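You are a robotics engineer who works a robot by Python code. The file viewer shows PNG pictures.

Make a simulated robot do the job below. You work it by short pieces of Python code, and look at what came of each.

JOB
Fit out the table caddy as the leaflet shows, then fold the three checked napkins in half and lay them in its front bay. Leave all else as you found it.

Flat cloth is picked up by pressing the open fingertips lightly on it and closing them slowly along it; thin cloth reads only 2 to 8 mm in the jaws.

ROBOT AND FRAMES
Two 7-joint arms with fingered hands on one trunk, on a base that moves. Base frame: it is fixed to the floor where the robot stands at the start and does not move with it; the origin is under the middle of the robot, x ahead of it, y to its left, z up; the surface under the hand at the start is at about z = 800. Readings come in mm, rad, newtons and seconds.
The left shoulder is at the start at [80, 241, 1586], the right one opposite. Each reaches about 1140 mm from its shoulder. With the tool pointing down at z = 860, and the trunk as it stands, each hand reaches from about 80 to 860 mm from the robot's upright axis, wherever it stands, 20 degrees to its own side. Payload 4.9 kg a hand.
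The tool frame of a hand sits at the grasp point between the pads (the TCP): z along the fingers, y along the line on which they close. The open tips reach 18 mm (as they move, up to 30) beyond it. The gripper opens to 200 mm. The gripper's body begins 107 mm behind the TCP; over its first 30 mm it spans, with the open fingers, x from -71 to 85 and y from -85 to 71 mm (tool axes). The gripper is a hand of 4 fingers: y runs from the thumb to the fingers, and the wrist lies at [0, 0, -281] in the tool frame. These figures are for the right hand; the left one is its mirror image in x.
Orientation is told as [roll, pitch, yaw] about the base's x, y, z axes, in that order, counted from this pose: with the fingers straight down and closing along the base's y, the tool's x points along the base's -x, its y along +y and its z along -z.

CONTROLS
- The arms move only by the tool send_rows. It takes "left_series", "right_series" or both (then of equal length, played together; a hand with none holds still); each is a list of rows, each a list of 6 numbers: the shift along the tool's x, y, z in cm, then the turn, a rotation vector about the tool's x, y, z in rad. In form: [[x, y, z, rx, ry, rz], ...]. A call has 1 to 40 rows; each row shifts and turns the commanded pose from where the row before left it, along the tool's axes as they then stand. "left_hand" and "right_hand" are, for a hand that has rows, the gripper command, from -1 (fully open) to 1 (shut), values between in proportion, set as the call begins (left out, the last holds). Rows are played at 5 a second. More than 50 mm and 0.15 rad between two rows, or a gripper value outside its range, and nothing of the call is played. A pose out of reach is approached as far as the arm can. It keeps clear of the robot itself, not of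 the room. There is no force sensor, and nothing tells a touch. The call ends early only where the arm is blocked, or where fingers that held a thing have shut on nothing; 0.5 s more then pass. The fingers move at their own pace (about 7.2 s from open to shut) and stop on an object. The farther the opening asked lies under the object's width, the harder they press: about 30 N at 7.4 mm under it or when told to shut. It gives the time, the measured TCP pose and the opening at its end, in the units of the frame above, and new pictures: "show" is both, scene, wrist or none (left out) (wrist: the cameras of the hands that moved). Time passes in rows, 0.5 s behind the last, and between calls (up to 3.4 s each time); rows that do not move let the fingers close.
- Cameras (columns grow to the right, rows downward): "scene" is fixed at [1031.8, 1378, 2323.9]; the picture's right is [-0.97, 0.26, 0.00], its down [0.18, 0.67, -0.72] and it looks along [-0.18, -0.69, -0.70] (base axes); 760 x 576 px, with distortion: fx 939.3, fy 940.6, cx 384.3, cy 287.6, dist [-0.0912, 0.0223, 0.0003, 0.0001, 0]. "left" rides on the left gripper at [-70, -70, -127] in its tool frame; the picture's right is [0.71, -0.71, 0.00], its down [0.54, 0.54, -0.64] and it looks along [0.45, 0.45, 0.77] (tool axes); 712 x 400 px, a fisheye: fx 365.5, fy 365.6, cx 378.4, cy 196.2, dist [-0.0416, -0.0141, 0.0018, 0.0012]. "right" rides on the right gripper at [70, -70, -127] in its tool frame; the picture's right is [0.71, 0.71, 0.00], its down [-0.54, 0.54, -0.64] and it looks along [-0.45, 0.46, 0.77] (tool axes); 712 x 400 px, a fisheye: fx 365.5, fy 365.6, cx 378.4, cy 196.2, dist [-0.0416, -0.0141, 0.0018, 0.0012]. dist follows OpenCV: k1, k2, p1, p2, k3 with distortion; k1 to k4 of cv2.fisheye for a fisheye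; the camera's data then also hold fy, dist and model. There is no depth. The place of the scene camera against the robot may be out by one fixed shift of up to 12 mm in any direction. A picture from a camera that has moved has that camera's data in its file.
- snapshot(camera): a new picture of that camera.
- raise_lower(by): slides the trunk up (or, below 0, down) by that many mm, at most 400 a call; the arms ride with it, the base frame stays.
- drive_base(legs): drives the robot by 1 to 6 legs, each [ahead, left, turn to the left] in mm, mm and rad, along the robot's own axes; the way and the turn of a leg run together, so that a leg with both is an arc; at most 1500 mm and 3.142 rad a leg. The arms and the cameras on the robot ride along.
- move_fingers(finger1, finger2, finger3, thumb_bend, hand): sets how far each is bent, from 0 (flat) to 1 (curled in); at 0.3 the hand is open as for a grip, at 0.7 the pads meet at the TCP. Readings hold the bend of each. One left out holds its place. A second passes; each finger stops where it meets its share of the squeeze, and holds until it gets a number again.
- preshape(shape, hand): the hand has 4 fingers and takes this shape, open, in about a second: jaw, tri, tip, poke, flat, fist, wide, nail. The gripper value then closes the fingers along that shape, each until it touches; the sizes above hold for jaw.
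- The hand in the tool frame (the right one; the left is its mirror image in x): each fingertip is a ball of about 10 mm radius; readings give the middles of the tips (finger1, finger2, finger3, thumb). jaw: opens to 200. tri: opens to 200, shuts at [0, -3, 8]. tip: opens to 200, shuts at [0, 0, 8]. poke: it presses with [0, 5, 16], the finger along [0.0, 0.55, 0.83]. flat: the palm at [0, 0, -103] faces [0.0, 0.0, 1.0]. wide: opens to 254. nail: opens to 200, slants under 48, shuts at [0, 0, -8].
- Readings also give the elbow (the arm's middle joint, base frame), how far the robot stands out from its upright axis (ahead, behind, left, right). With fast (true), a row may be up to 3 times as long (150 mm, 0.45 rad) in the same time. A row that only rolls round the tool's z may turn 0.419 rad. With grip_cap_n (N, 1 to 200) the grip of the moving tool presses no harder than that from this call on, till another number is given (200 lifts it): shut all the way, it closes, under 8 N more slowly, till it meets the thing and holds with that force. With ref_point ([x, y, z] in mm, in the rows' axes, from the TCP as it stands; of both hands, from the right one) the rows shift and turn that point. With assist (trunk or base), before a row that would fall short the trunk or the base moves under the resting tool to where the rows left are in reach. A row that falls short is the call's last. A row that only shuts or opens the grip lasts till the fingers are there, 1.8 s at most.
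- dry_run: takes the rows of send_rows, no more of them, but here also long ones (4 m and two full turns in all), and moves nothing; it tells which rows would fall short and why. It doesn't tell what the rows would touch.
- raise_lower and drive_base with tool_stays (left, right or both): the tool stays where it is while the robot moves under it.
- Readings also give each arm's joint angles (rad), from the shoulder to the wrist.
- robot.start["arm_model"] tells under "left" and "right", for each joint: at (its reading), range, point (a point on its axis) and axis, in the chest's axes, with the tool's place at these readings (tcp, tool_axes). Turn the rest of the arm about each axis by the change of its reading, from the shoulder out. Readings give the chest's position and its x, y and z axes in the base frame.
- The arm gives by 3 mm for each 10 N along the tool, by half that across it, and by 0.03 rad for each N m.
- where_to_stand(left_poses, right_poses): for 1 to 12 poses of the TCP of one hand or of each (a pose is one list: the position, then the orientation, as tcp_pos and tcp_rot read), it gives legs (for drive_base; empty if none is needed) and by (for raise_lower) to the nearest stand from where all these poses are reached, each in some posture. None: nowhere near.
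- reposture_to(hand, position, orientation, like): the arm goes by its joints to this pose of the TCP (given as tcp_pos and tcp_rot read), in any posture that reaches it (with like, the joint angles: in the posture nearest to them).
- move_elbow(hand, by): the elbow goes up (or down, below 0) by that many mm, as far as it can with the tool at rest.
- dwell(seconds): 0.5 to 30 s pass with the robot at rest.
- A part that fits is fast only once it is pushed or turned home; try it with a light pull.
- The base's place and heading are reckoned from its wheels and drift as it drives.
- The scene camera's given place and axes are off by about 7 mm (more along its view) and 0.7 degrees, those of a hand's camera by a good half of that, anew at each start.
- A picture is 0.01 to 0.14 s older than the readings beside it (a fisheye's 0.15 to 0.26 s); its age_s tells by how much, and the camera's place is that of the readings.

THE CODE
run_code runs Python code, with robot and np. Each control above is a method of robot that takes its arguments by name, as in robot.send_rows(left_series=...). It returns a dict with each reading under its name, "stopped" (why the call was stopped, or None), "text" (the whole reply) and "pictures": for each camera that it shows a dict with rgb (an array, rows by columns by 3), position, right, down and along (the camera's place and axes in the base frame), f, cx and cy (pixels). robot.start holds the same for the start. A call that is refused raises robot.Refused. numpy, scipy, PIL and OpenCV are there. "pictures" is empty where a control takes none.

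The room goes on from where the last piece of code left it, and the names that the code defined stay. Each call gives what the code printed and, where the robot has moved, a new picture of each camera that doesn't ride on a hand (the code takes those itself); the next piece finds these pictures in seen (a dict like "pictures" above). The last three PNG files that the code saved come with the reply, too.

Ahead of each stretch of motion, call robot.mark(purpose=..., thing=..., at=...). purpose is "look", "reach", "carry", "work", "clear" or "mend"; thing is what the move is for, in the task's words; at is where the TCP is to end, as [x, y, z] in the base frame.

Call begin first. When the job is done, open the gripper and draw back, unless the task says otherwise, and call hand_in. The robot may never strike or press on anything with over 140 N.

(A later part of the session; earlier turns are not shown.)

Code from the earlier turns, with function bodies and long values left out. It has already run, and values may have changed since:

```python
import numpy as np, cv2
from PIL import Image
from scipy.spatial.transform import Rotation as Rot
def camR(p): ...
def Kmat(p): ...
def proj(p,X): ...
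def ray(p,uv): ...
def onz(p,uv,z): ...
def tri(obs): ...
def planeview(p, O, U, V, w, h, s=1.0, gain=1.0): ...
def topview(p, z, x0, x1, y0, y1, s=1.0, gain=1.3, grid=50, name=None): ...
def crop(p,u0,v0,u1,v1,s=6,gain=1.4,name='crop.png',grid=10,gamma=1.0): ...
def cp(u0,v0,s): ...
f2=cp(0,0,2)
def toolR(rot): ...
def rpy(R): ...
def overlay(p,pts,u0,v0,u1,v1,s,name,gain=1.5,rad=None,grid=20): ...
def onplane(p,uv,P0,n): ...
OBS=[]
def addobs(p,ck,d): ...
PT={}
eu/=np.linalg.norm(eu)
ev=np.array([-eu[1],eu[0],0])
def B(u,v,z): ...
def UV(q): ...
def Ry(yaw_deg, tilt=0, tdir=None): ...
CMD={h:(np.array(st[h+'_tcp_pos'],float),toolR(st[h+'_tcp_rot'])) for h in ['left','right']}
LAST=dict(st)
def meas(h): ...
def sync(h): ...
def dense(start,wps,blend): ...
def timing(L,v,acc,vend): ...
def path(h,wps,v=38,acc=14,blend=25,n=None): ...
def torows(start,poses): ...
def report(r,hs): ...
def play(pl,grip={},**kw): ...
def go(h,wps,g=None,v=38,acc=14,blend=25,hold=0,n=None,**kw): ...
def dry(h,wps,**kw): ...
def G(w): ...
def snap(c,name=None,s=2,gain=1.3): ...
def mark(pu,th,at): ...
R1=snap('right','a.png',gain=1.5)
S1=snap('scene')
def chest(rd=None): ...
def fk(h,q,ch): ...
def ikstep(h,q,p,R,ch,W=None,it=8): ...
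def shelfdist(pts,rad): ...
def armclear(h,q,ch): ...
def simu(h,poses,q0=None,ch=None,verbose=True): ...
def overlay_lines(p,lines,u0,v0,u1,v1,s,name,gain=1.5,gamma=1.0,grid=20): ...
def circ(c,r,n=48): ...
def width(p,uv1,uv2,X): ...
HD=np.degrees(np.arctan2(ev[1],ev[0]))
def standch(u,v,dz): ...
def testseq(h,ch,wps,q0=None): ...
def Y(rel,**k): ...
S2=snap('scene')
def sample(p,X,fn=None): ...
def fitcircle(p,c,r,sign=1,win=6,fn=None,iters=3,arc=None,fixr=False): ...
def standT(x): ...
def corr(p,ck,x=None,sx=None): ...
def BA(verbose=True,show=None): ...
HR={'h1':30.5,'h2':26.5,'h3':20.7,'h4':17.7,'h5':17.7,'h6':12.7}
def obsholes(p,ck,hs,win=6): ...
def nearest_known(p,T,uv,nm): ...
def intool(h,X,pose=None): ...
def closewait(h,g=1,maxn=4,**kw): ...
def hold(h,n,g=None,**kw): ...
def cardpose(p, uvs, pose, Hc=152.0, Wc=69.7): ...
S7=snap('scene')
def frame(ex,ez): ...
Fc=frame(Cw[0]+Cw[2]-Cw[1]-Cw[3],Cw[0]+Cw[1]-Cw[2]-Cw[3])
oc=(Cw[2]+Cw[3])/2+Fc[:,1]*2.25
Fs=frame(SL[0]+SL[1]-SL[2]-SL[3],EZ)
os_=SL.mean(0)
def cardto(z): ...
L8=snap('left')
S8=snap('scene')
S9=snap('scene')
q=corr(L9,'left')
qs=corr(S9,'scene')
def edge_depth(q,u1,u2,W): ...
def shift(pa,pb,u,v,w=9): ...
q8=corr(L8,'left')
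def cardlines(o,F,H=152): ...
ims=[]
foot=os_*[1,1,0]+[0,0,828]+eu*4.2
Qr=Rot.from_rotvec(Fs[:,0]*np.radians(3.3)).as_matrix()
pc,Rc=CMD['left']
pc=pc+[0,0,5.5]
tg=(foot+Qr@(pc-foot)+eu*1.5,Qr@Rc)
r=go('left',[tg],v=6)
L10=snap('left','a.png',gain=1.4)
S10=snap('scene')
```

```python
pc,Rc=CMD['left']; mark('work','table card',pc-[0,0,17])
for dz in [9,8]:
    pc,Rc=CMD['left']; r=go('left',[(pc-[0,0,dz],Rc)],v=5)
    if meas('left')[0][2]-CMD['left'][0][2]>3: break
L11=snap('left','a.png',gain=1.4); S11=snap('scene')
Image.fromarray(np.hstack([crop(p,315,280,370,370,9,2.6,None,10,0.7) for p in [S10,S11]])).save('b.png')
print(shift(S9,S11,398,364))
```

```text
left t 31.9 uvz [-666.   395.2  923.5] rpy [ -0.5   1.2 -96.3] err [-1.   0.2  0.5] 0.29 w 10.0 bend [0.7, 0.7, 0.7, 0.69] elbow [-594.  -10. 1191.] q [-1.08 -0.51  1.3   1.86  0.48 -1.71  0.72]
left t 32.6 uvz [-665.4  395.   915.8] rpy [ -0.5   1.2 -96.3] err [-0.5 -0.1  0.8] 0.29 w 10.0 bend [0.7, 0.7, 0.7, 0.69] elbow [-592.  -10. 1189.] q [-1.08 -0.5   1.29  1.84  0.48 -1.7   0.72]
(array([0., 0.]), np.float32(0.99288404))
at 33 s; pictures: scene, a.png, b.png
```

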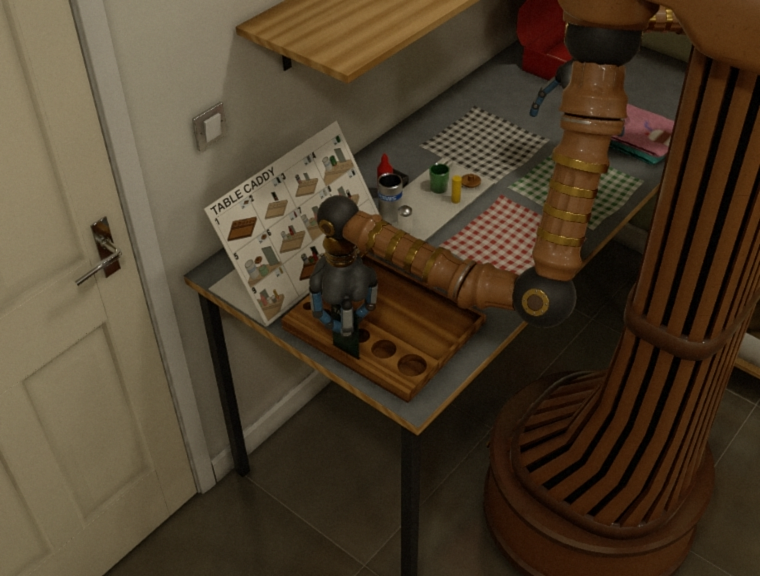

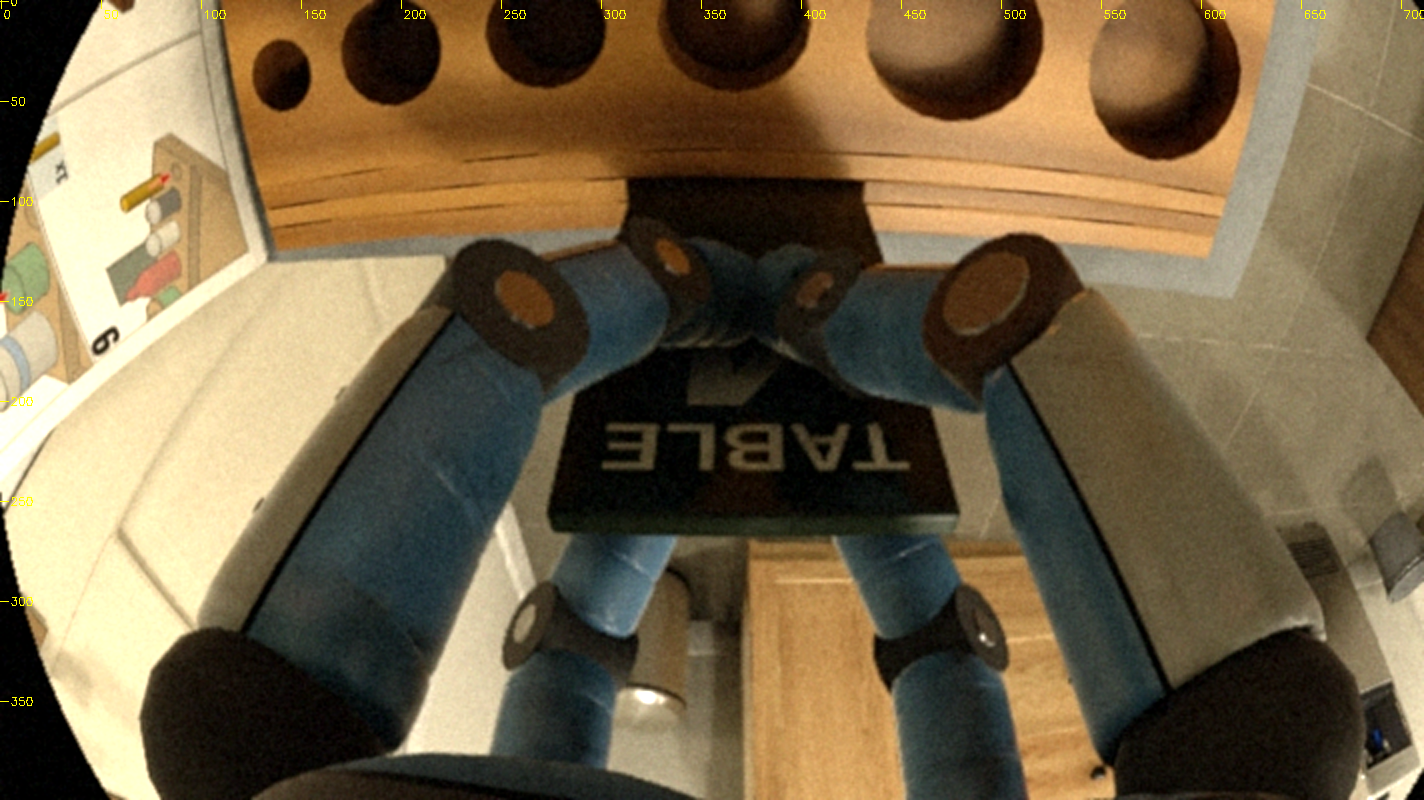

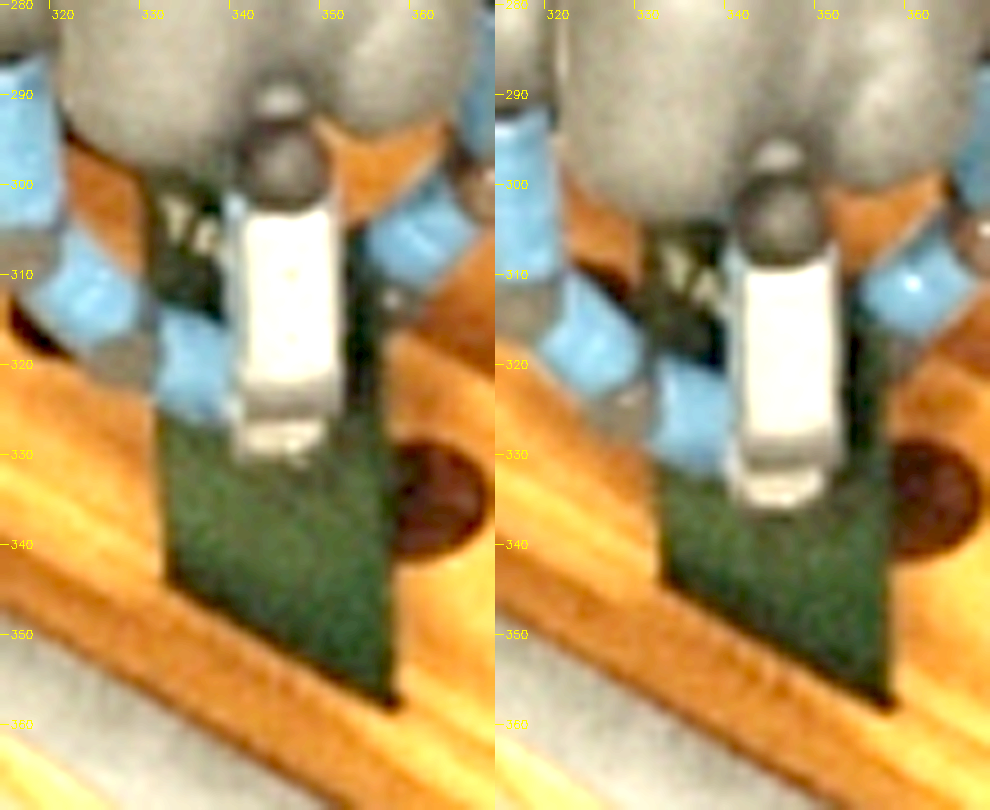

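```python
pc,Rc=CMD['left']; mark('work','table card',pc-[0,0,4])
r=go('left',[(pc-[0,0,4],Rc)],v=4)
L12=snap('left'); q=corr(L12,'left')
crop(L12,265,235,490,280,6,2.5,'a.png',10,gamma=0.7)
ARC={'h1':(HD+10,HD+170),'h2':(HD+20,HD+160),'h3':(HD+25,HD+155),'h4':(HD+25,HD+155),'h5':(HD+10,HD+170),'h6':None}
for p in [L10,L11,L12]:
    print([UV(fitcircle(corr(p,'left'),PT[h]+eu*6,HR[h],1,5,arc=ARC[h],fixr=True)[0]-PT[h])[:2].round(1) for h in HR])
```

```text
left t 33.2 uvz [-665.5  394.8  915.2] rpy [ -0.3   1.2 -96.3] err [-0.6 -0.3  4.2] 0.28 w 10.0 bend [0.7, 0.7, 0.7, 0.69] elbow [-592.  -10. 1190.] q [-1.07 -0.5   1.29  1.84  0.48 -1.69  0.72]
[array([7.7, 0.6]), array([7.7, 0.7]), array([7.9, 0.8]), array([7.7, 0.9]), array([7.8, 1.1]), array([8.1, 1.2])]
[array([8.6, 2.1]), array([8.6, 1.3]), array([8.7, 0.8]), array([8.6, 0.4]), array([8.7, 0.1]), array([ 8.8, -0.2])]
[array([7.3, 0.5]), array([7.2, 0.3]), array([7.4, 0.3]), array([7.3, 0.3]), array([7.3, 0.4]), array([7.7, 0.5])]
at 33 s; pictures: scene, a.png
```

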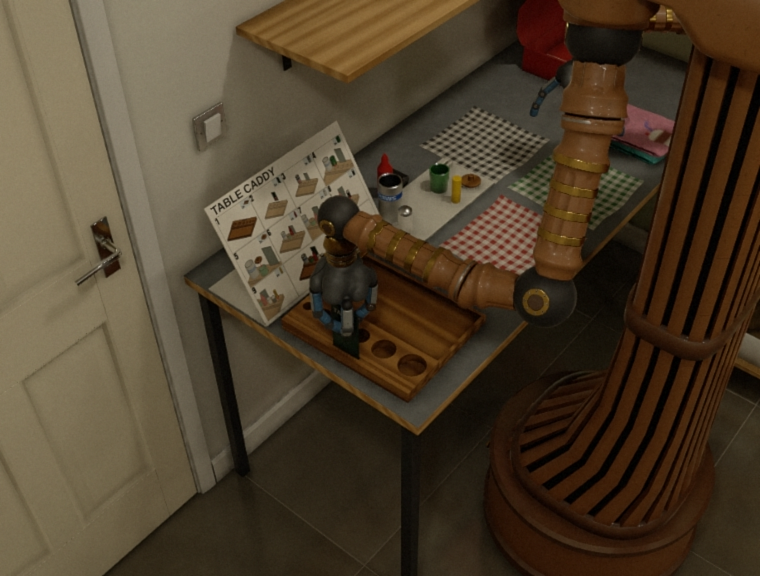

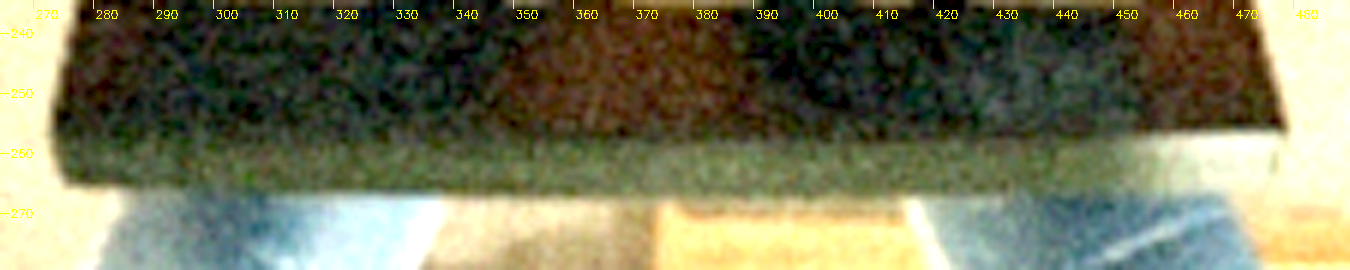

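```python
# the caddy has slid: start new names for its holes
CAD={h:PT[h]+eu*7.5+ev*0.5 for h in HR}
pc,Rc=CMD['left']; p1=pc+[0,0,3.5]
wp=[(p1+[0,0,85],Rc),(B(-450,440,995),Y(-60)),(B(-241,500,962),Y(-80)),(B(-241,560,950),Y(-80))]
keep=CMD['left']; CMD['left']=(p1,Rc); ps=[(p1,Rc)]*5+path('left',wp,blend=22); CMD['left']=keep
o=simu('left',ps,verbose=False); print(len(ps),o[-1][0].round(2),o[-1][2],min(x[3] for x in o),max(x[1] for x in o))
mark('clear','table card',p1+[0,0,85])
k=5+7
print([UV(x[0]).round() for x in ps[5:14]])
```

```text
24 [-1.24  0.38  1.23  1.67 -0.37 -1.79  0.12] [-235.32866644  148.71545501 1176.82816771] 23.008067260104426 8.921343025751668e-05
[array([-665.,  395.,  921.]), array([-665.,  395.,  941.]), array([-665.,  395.,  974.]), array([-646.,  399.,  999.]), array([-610.,  407.,  998.]), array([-574.,  414.,  998.]), array([-538.,  422.,  997.]), array([-502.,  429.,  996.]), array([-466.,  437.,  995.])]
at 33 s; pictures: none, as the robot has not moved
```

```python
def gochk(h,wps,g=None,pre=0,minclr=12,**kw):
    pk={k:kw.pop(k) for k in ['v','acc','blend','n'] if k in kw}; hold_=kw.pop('hold',0)
    ps=[CMD[h]]*pre+path(h,wps,**pk); ps+=[ps[-1]]*hold_
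    o=simu(h,ps,verbose=False); c=min(x[3] for x in o); e=max(x[1] for x in o)
    print('sim rows',len(ps),'clr',round(c),'err',round(e,3))
    if c<minclr: raise RuntimeError('too near the shelf')
    return play({h:ps},{} if g is None else {h:g},**kw)
def release(h,thing,w,up,pre=4,relief=2.5,**kw):
    pc,Rc=CMD[h]; p1=pc+[0,0,relief]; mark('clear',thing,p1+np.array(up))
    keep=CMD[h]; CMD[h]=(p1,Rc); ps=[(p1,Rc)]*pre+path(h,[(p1+np.array(up),Rc)],**kw); CMD[h]=keep
    return play({h:ps},{h:G(w)})
r=release('left','table card',86,[0,0,75],pre=5,relief=3.5)
wp=[(B(-450,440,995),Y(-60)),(B(-241,500,962),Y(-80)),(B(-241,560,950),Y(-80))]
mark('reach','straw tin',wp[-1][0]); r=gochk('left',wp)
```

```text
left t 35.9 uvz [-665.9  394.6  990.2] rpy [ -0.4   1.4 -96.3] err [-1.  -0.5  0.7] 0.09 w 85.8 bend [0.53, 0.53, 0.53, 0.53] elbow [-615.   -7. 1201.] q [-1.13 -0.55  1.38  1.99  0.55 -1.85  0.78]
sim rows 17 clr 23 err 0.0
left t 41.4 uvz [-242.3  559.1  950.2] rpy [   0.1    0.3 -134.6] err [-1.3 -0.9  0.2] 0.33 w 86.0 bend [0.53, 0.53, 0.53, 0.53] elbow [-243.  145. 1172.] q [-1.26  0.36  1.22  1.7  -0.35 -1.81  0.14]
at 41 s; pictures: scene
```

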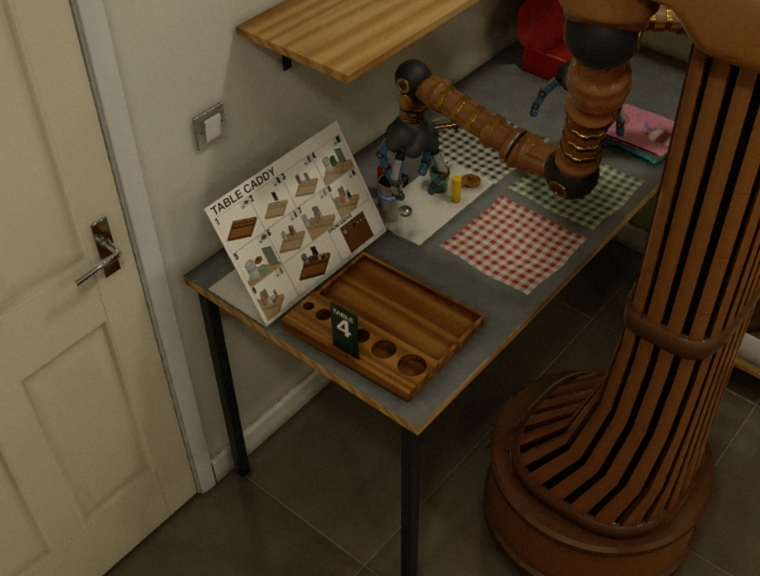

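```python
L13=snap('left','a.png',gain=1.3); S13=snap('scene'); crop(S13,270,270,440,410,6,1.8,'b.png')
print(shift(S9,S13,398,364))
```

```text
(array([0., 0.]), np.float32(0.99330395))
at 41 s; pictures: a.png, b.png
```

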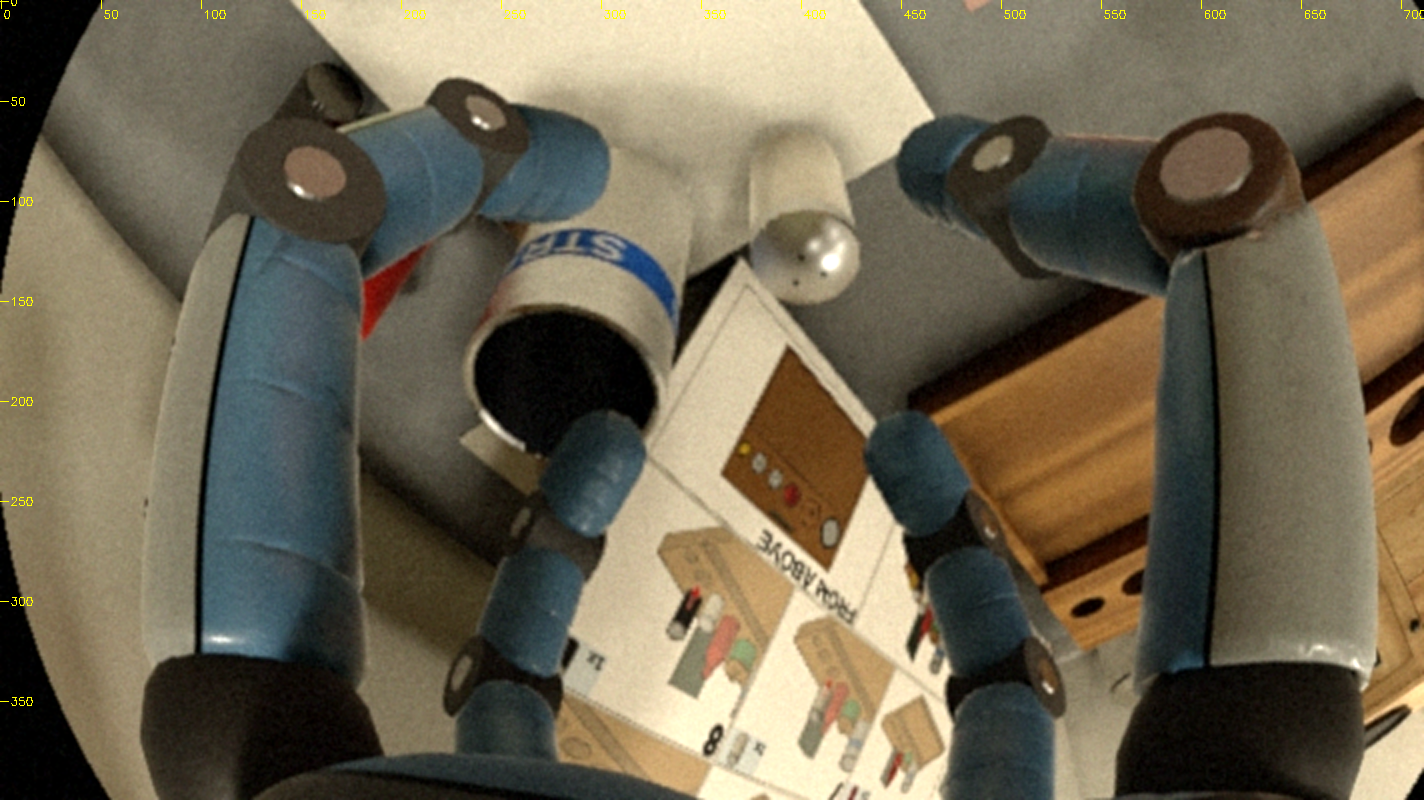

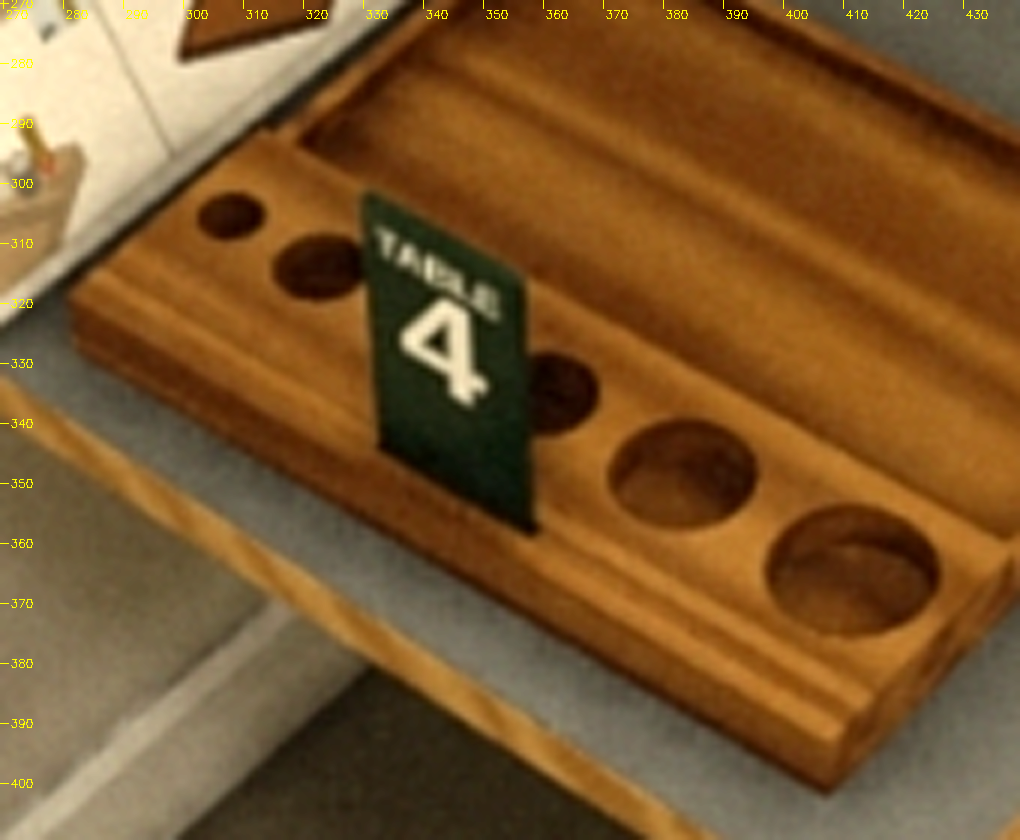

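```python
OBS[:]=[o for o in OBS if o[2]!='tin']
for p,ck,arc in [(L13,'left',(HD+80,HD+350)),(R1,'right',None),(S1,'scene',None)]:
    q=corr(p,ck); c_,r_,e=fitcircle(q,PT['tin'],26,1,3.5,arc=arc); print(ck,UV(c_).round(1),round(r_,1),round(e,2)); addobs(p,ck,{'tin':proj(q,c_)[0]})
addobs(L13,'left',{'salt':f2(806,257),'leafBR':f2(742,257)})
BA(show=['tin','salt','pot','must','ket','lid','h1','h6','leafBR'])
q=corr(L13,'left'); t=PT['tin']
overlay_lines(q,[circ(t,26),circ(t,29),circ(t*[1,1,0]+[0,0,803],29),circ(PT['salt']*[1,1,0]+[0,0,803],16)],200,40,460,250,5,'a.png',1.4)
p_,R_=meas('left')
print(intool('left',onplane(q,f2(315,172),p_-R_[:,1]*11,R_[:,1])).round(1),intool('left',onplane(q,f2(484,112),p_-R_[:,1]*11,R_[:,1])).round(1),LAST['left_fingertips'])
```

```text
left [-244.   627.   915.3] 27.4 0.19
right [-243.3  629.3  915.3] 27.1 0.38
scene [-240.8  628.6  915.3] 25.7 0.46
{'scene': array([ 5.4512,  8.2494, -0.2742,  0.    ,  0.0067, -0.007 ]), 'left': array([ 0.9337,  0.7604, 10.4647,  0.0099,  0.002 , -0.0013]), 'right': array([ 0.3708, -0.1843, -2.0893, -0.0031, -0.001 ,  0.0033])} [1.9947 1.1885 0.0018]
tin [-242.8  626.2  916.9] []
salt [-268.1  559.2  873.7] [('l', -1.1, -0.3)]
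pot [-75.3 600.6 866. ] [('s', -0.1, 1.2)]
must [-91.4 534.4 879.9] []
ket [-178.   698.7  928.6] []
lid [ -7.9 547.3 815.9] []
h1 [-619.8  262.   830.8] []
h6 [-629.   550.5  830.6] []
leafBR [-289.6  600.   803.3] []
[[-82.4 -11.  -50.3]] [[-71.6 -11.  -12. ]] [[-53.3, 0.9, 7.8], [0.1, 53.2, 7.7], [53.3, 0.2, 8.5], [-0.9, -52.7, 8.1]]
at 41 s; pictures: a.png
```

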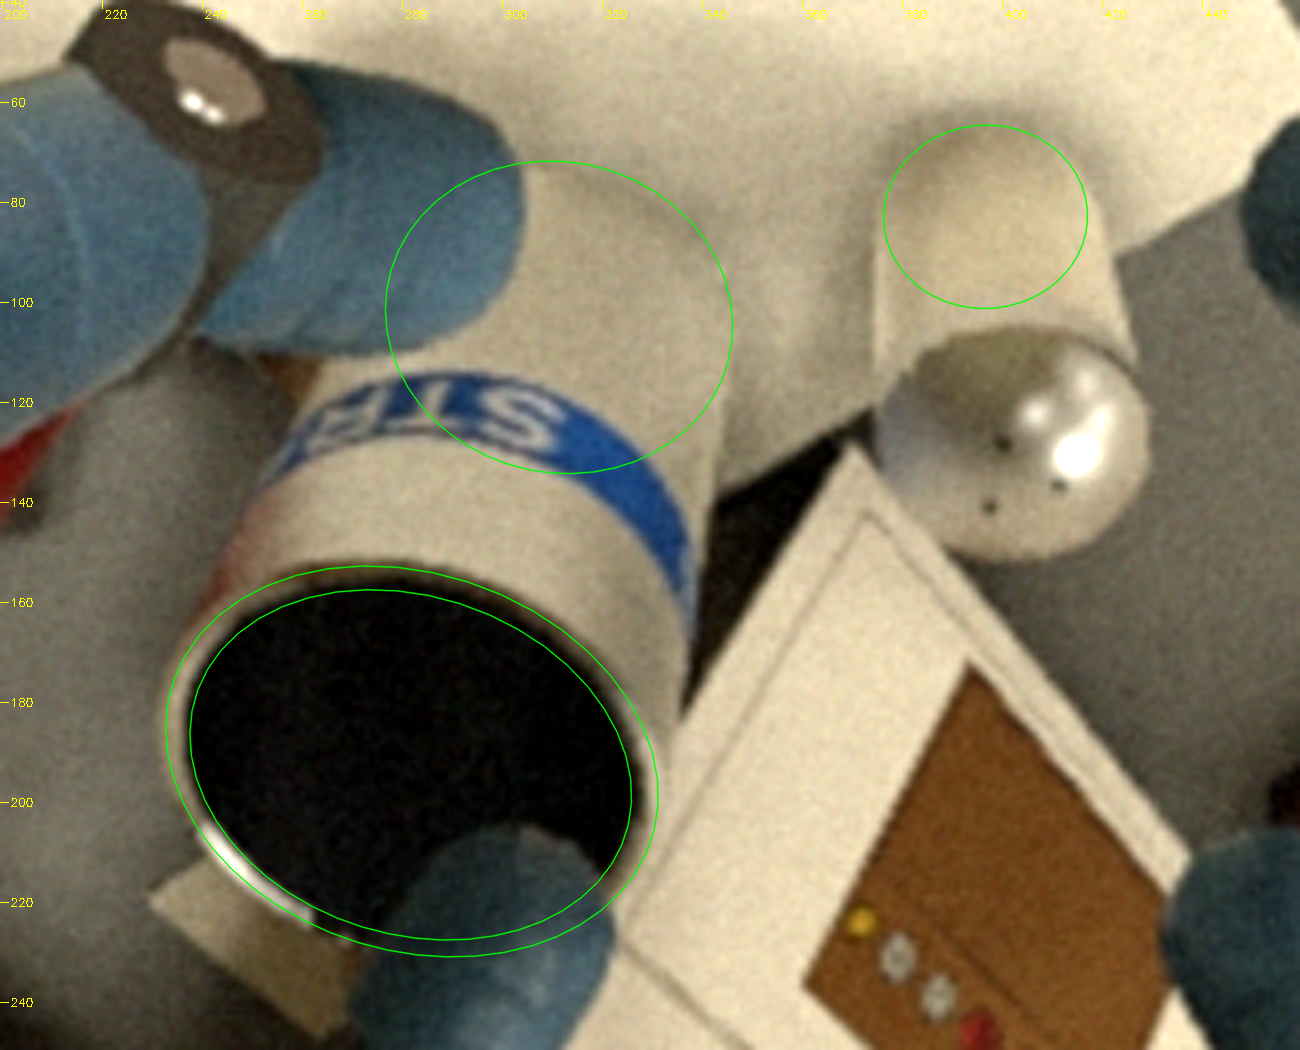

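```python
tg=B(-242.3,628,905); mark('reach','straw tin',tg)
r=gochk('left',[(tg+[0,0,43],None),(tg,None)],blend=10,v=28)
L14=snap('left'); q=corr(L14,'left'); print(UV(fitcircle(q,PT['tin'],27,1,3.5)[0]))
crop(L14,0,0,712,400,2,1.3,'a.png',50)
```

```text
sim rows 7 clr 25 err 0.0
left t 43.1 uvz [-243.3  627.   905.4] rpy [   0.1    0.3 -134.6] err [-1.  -1.   0.4] 0.33 w 86.0 bend [0.53, 0.53, 0.53, 0.53] elbow [-219.  209. 1201.] q [-1.01  0.5   1.13  1.41 -0.45 -1.63  0.07]
[-242.04760263  626.50748032  916.87972165]
at 43 s; pictures: scene, a.png
```

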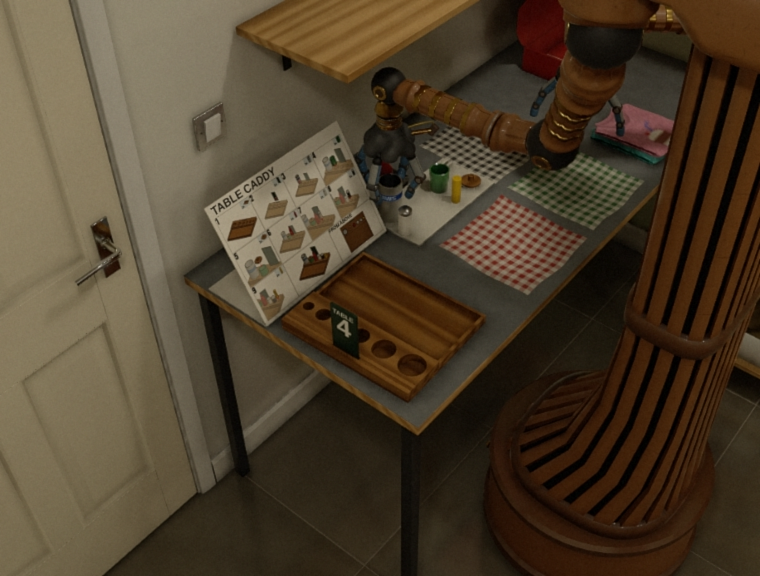

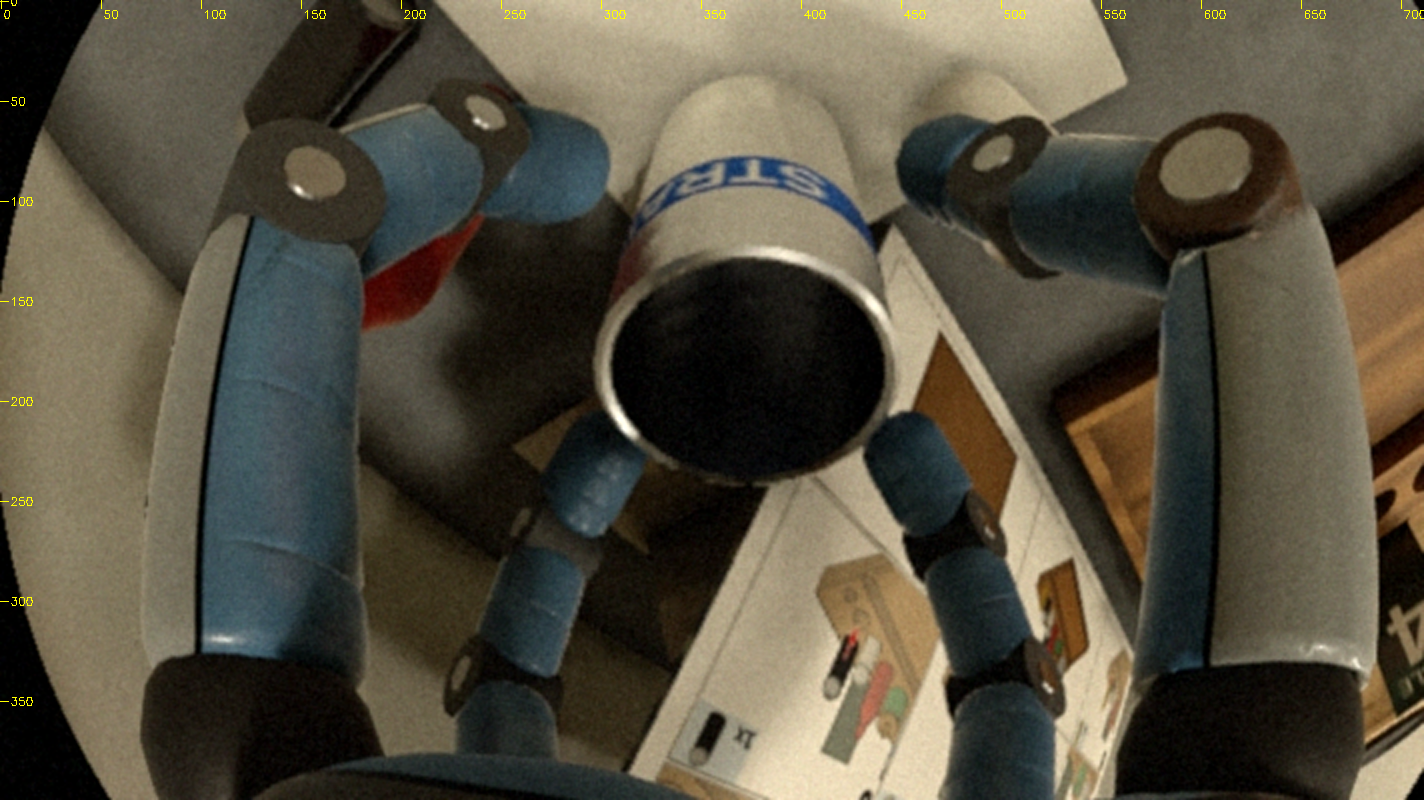

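```python
pc,Rc=CMD['left']; r=play({'left':[(pc+B(0.8,0,0),Rc)]*7},{'left':1},grip_cap_n=12); print(r['left_fingertips'])
L15=snap('left'); pose15=meas('left')
assert 50<r['left_grip_width']<62
CAD={h:PT[h]+eu*7.5+ev*0.5 for h in HR}
h1=UV(CAD['h1'])
wp=[(B(-241,628,940),None),(B(-203,570,955),None),(B(-215,470,962),Y(-65)),(B(h1[0],h1[1],962),Y(0)),(B(h1[0]+.8,h1[1]+.5,944),Y(0))]
mark('carry','straw tin',wp[-1][0]); r=gochk('left',wp,blend=20); print(r['left_fingertips'])
```

```text
left t 46.0 uvz [-243.1  626.9  905.5] rpy [   0.1    0.2 -134.6] err [-1.6 -1.1  0.5] 0.29 w 54.2 bend [0.59, 0.59, 0.6, 0.59] elbow [-219.  209. 1201.] q [-1.01  0.5   1.13  1.41 -0.45 -1.63  0.07]
[[-38.2, 0.1, 7.2], [0.0, 37.0, 8.6], [35.0, 0.1, 8.2], [0.0, -36.2, 7.9]]
sim rows 21 clr 21 err 0.0
left t 51.4 uvz [-612.2  262.7  944.4] rpy [  0.1   0.1 -55. ] err [-0.7 -0.2  0.4] 0.33 w 54.8 bend [0.59, 0.59, 0.6, 0.59] elbow [-612. -153. 1253.] q [-0.72 -0.8   0.85  2.19  0.56 -1.59  1.62]
[[-38.2, 0.1, 7.2], [0.0, 37.0, 8.6], [35.2, 1.0, 8.2], [0.0, -36.2, 7.9]]
at 51 s; pictures: scene
```

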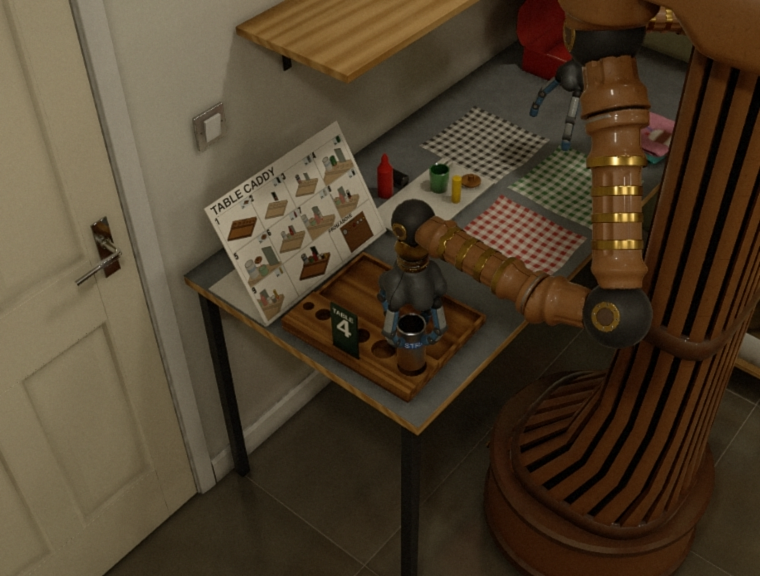

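```python
L16=snap('left','a.png',gain=1.3); S16=snap('scene'); crop(S16,360,300,460,400,8,1.8,'b.png')
Image.fromarray(np.vstack([crop(p,300,0,460,110,6,1.6,None,10) for p in [L15,L16]])).save('c.png')
```

```text
at 51 s; pictures: a.png, b.png, c.png
```

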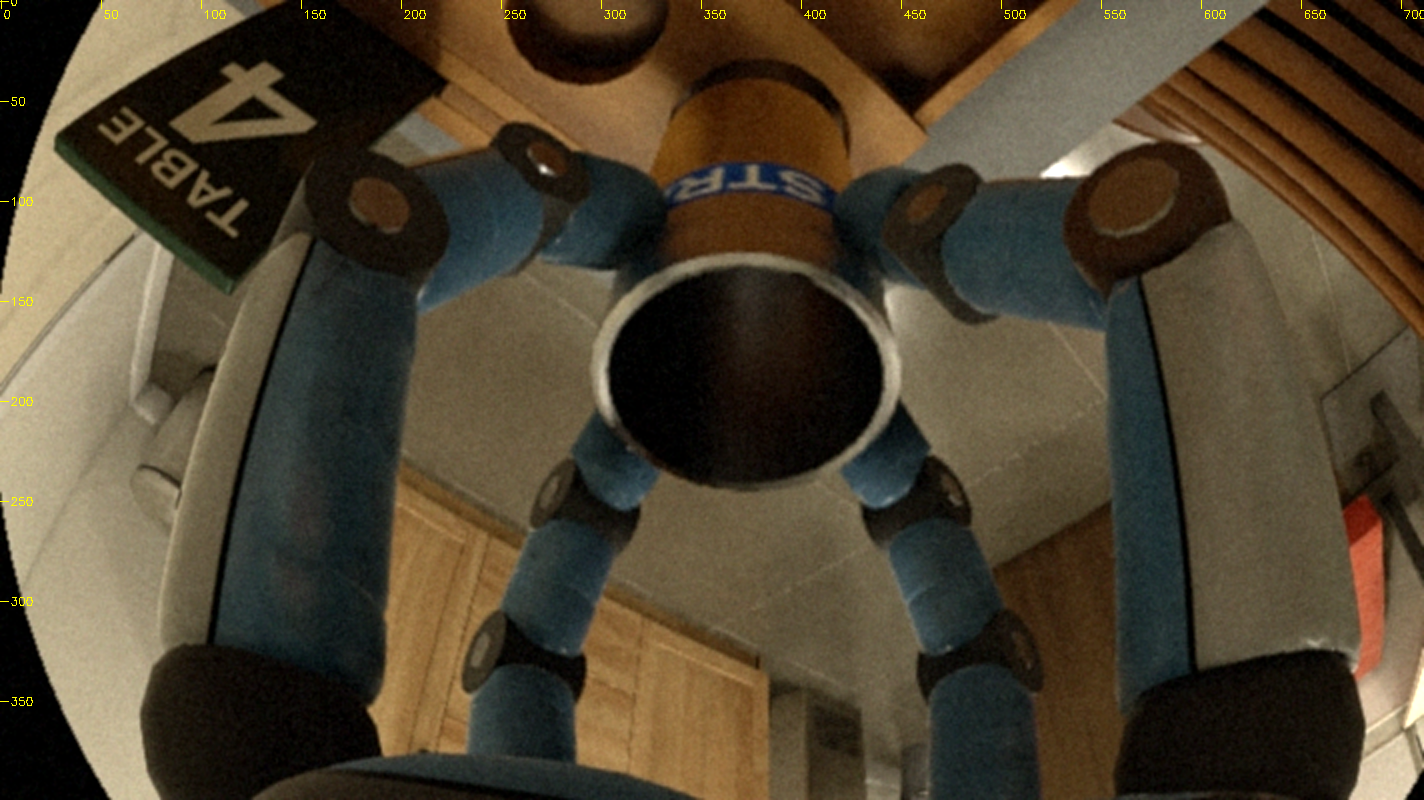

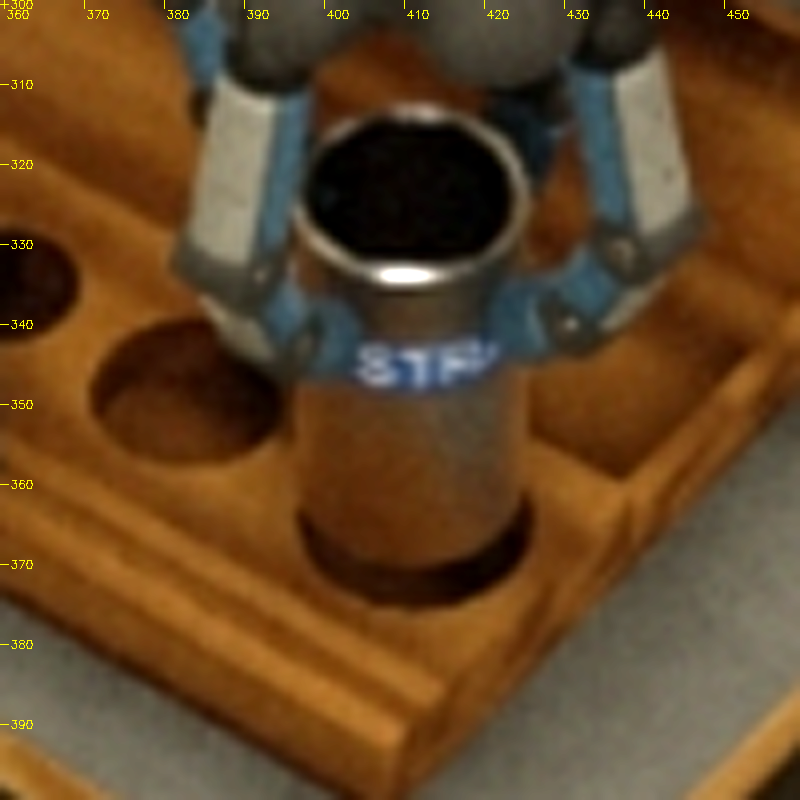

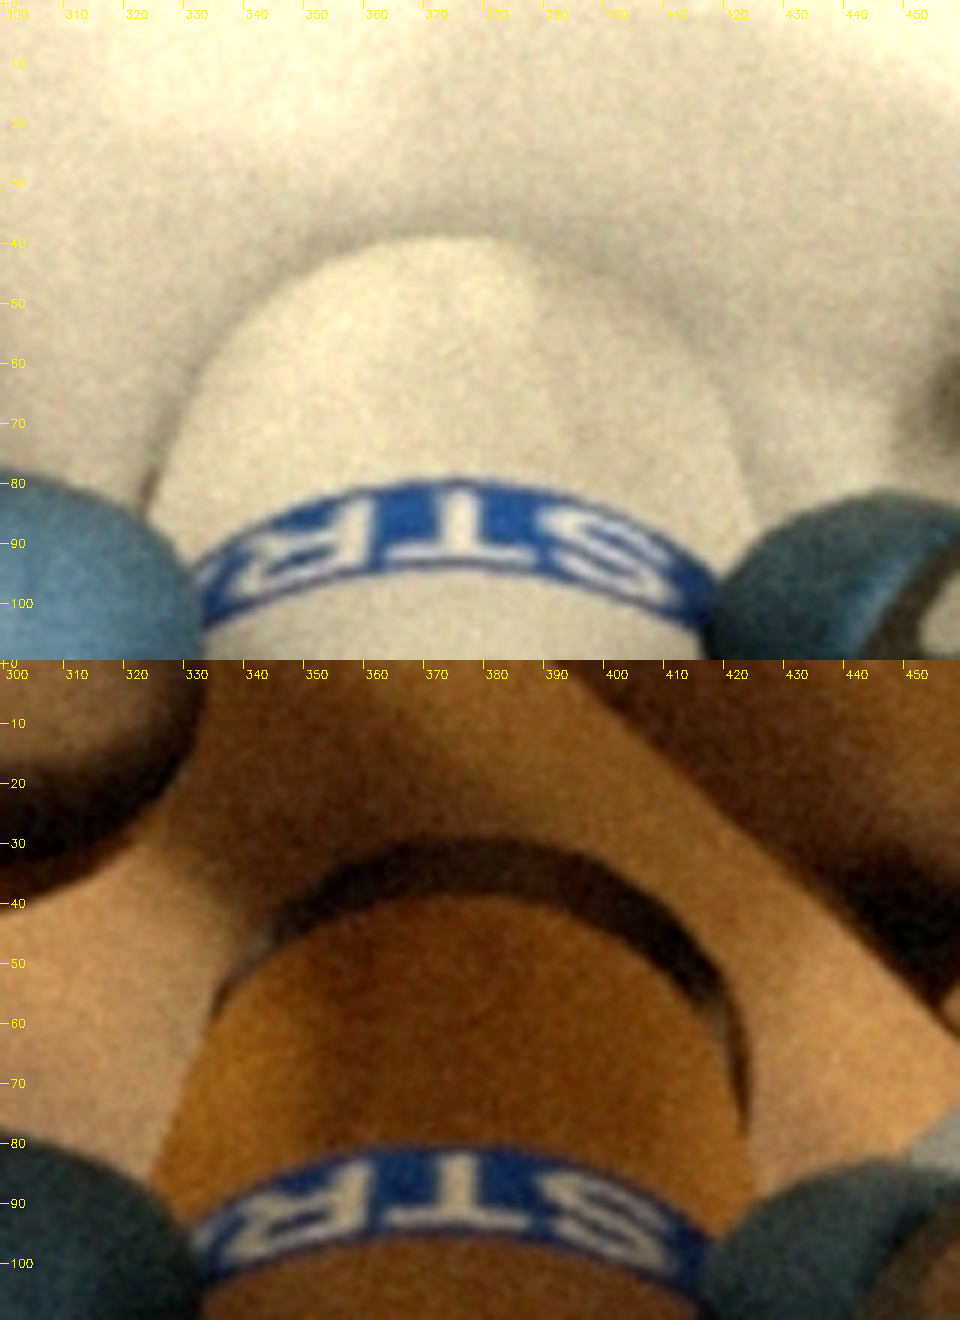

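```python
def camaz(q,c): d=q['position']-c; return np.degrees(np.arctan2(d[1],d[0]))
def footcheck(Lp,hole,rf,zf,foot0=None,half=65,fsign=-1,hsign=1,fn=None,name='a.png',win=2.5,box=(300,0,460,130),hhalf=None):
    q=corr(Lp,'left'); p_,R_=meas('left'); az=camaz(q,CAD[hole]); hh=hhalf or half
    ch_,_,e1=fitcircle(q,CAD[hole],HR[hole],hsign,win,arc=(az-hh,az+hh),fixr=True)
    f0=np.array([p_[0],p_[1],zf]) if foot0 is None else foot0
    cf,_,e2=fitcircle(q,f0,rf,fsign,win,arc=(az-half,az+half),fixr=True,fn=fn)
    print('hole',UV(ch_).round(1),'vs model',UV(ch_-CAD[hole]).round(1),round(e1,2),'foot',UV(cf).round(1),round(e2,2),'need',UV(ch_-cf).round(1))
    overlay_lines(q,[circ(ch_,HR[hole]),circ(cf,rf)],*box,7,name,1.9,0.85,10)
    return ch_,cf
zf=803+meas('left')[0][2]-pose15[0][2]
ch_,cf=footcheck(L16,'h1',29,zf)
q=corr(L16,'left'); ct,rt,e=fitcircle(q,[*meas('left')[0][:2],zf+114],27,1,3.5); print('rim',UV(ct).round(1),rt,e)
overlay_lines(corr(S16,'scene'),[circ(CAD['h1'],30.5),circ(cf,29),circ(ct,28)],380,305,440,385,10,'b.png',2.0,0.85,10)
```

```text
hole [-610.   263.9  830.8] vs model [2.4 1.4 0. ] 0.26 foot [-612.8  263.6  841.9] 0.22 need [  2.8   0.2 -11.1]
rim [-613.3  264.1  955.9] 26.947895103208136 0.1804139661104429
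at 51 s; pictures: a.png, b.png
```

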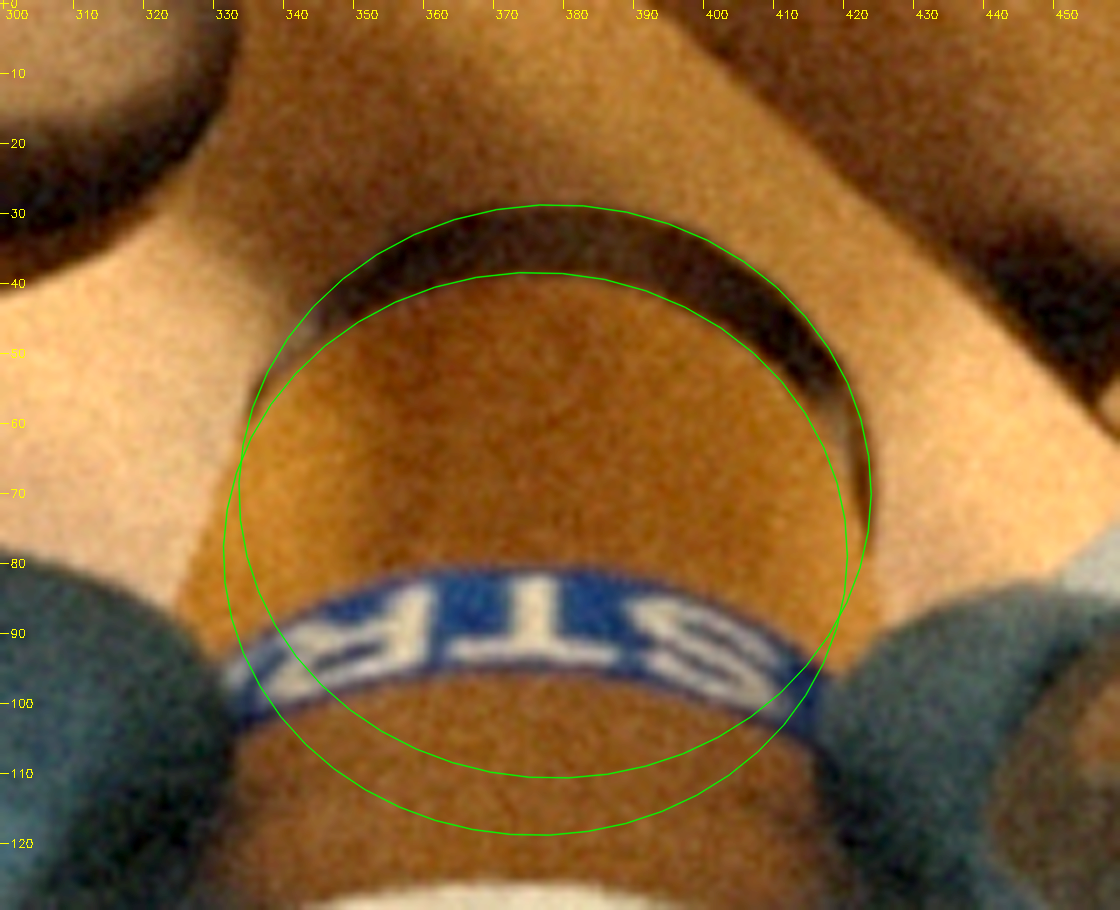

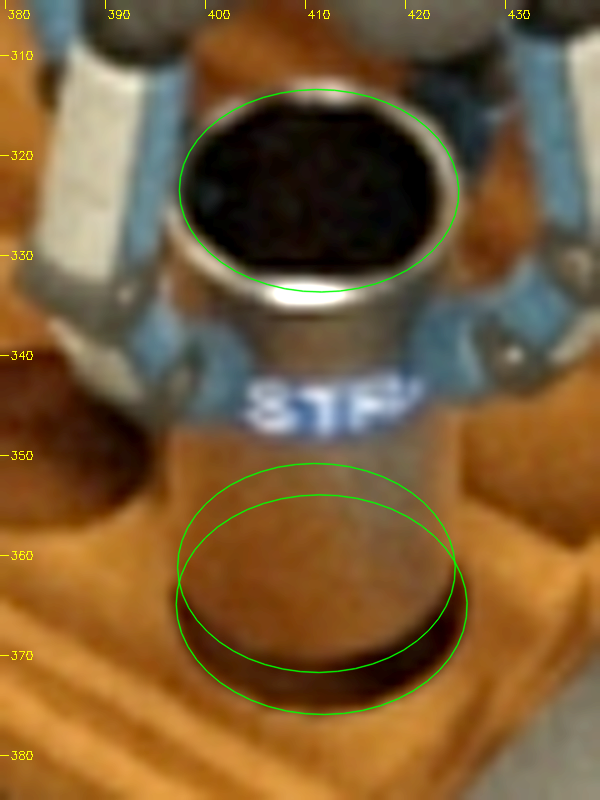

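```python
def insert(h,dxy,gap,first=5,depth=26.0,press=1.5,tol=2.3):
    pc,Rc=CMD[h]; d=np.array([dxy[0],dxy[1],0]); e0=meas(h)[0][2]-pc[2]
    r=go(h,[(pc+d-[0,0,max(gap-4,0.5)],Rc),(pc+d-[0,0,gap+first],Rc)],v=6,blend=2)
    if meas(h)[0][2]-CMD[h][0][2]-e0>tol: print('CAUGHT at the mouth'); return False
    r=go(h,[(pc+d-[0,0,gap+depth+press],Rc)],v=9)
    print('end error',round(meas(h)[0][2]-CMD[h][0][2]-e0,1),r[h+'_fingertips']); return True
mark('carry','straw tin',CMD['left'][0]-[0,0,38])
ok=insert('left',B(2.5,0.2,0),11.1)
L17=snap('left','a.png',gain=1.3)
```

```text
left t 52.5 uvz [-609.3  263.5  927.8] rpy [  0.1   0.1 -54.9] err [-0.3  0.4 -0.1] 0.24 w 54.8 bend [0.59, 0.59, 0.6, 0.59] elbow [-608. -151. 1249.] q [-0.72 -0.78  0.82  2.15  0.54 -1.56  1.62]
left t 53.6 uvz [-615.   262.5  913.9] rpy [  0.6  -0.2 -54.8] err [-6.  -0.6  8.5] 0.6 w 54.4 bend [0.59, 0.57, 0.6, 0.6] elbow [-607. -150. 1250.] q [-0.72 -0.78  0.81  2.12  0.53 -1.52  1.61]
end error 8.1 [[-36.4, 2.9, 6.7], [-0.1, 41.1, 8.6], [35.2, 1.5, 8.6], [-0.4, -31.4, 6.4]]
at 54 s; pictures: scene, a.png
```

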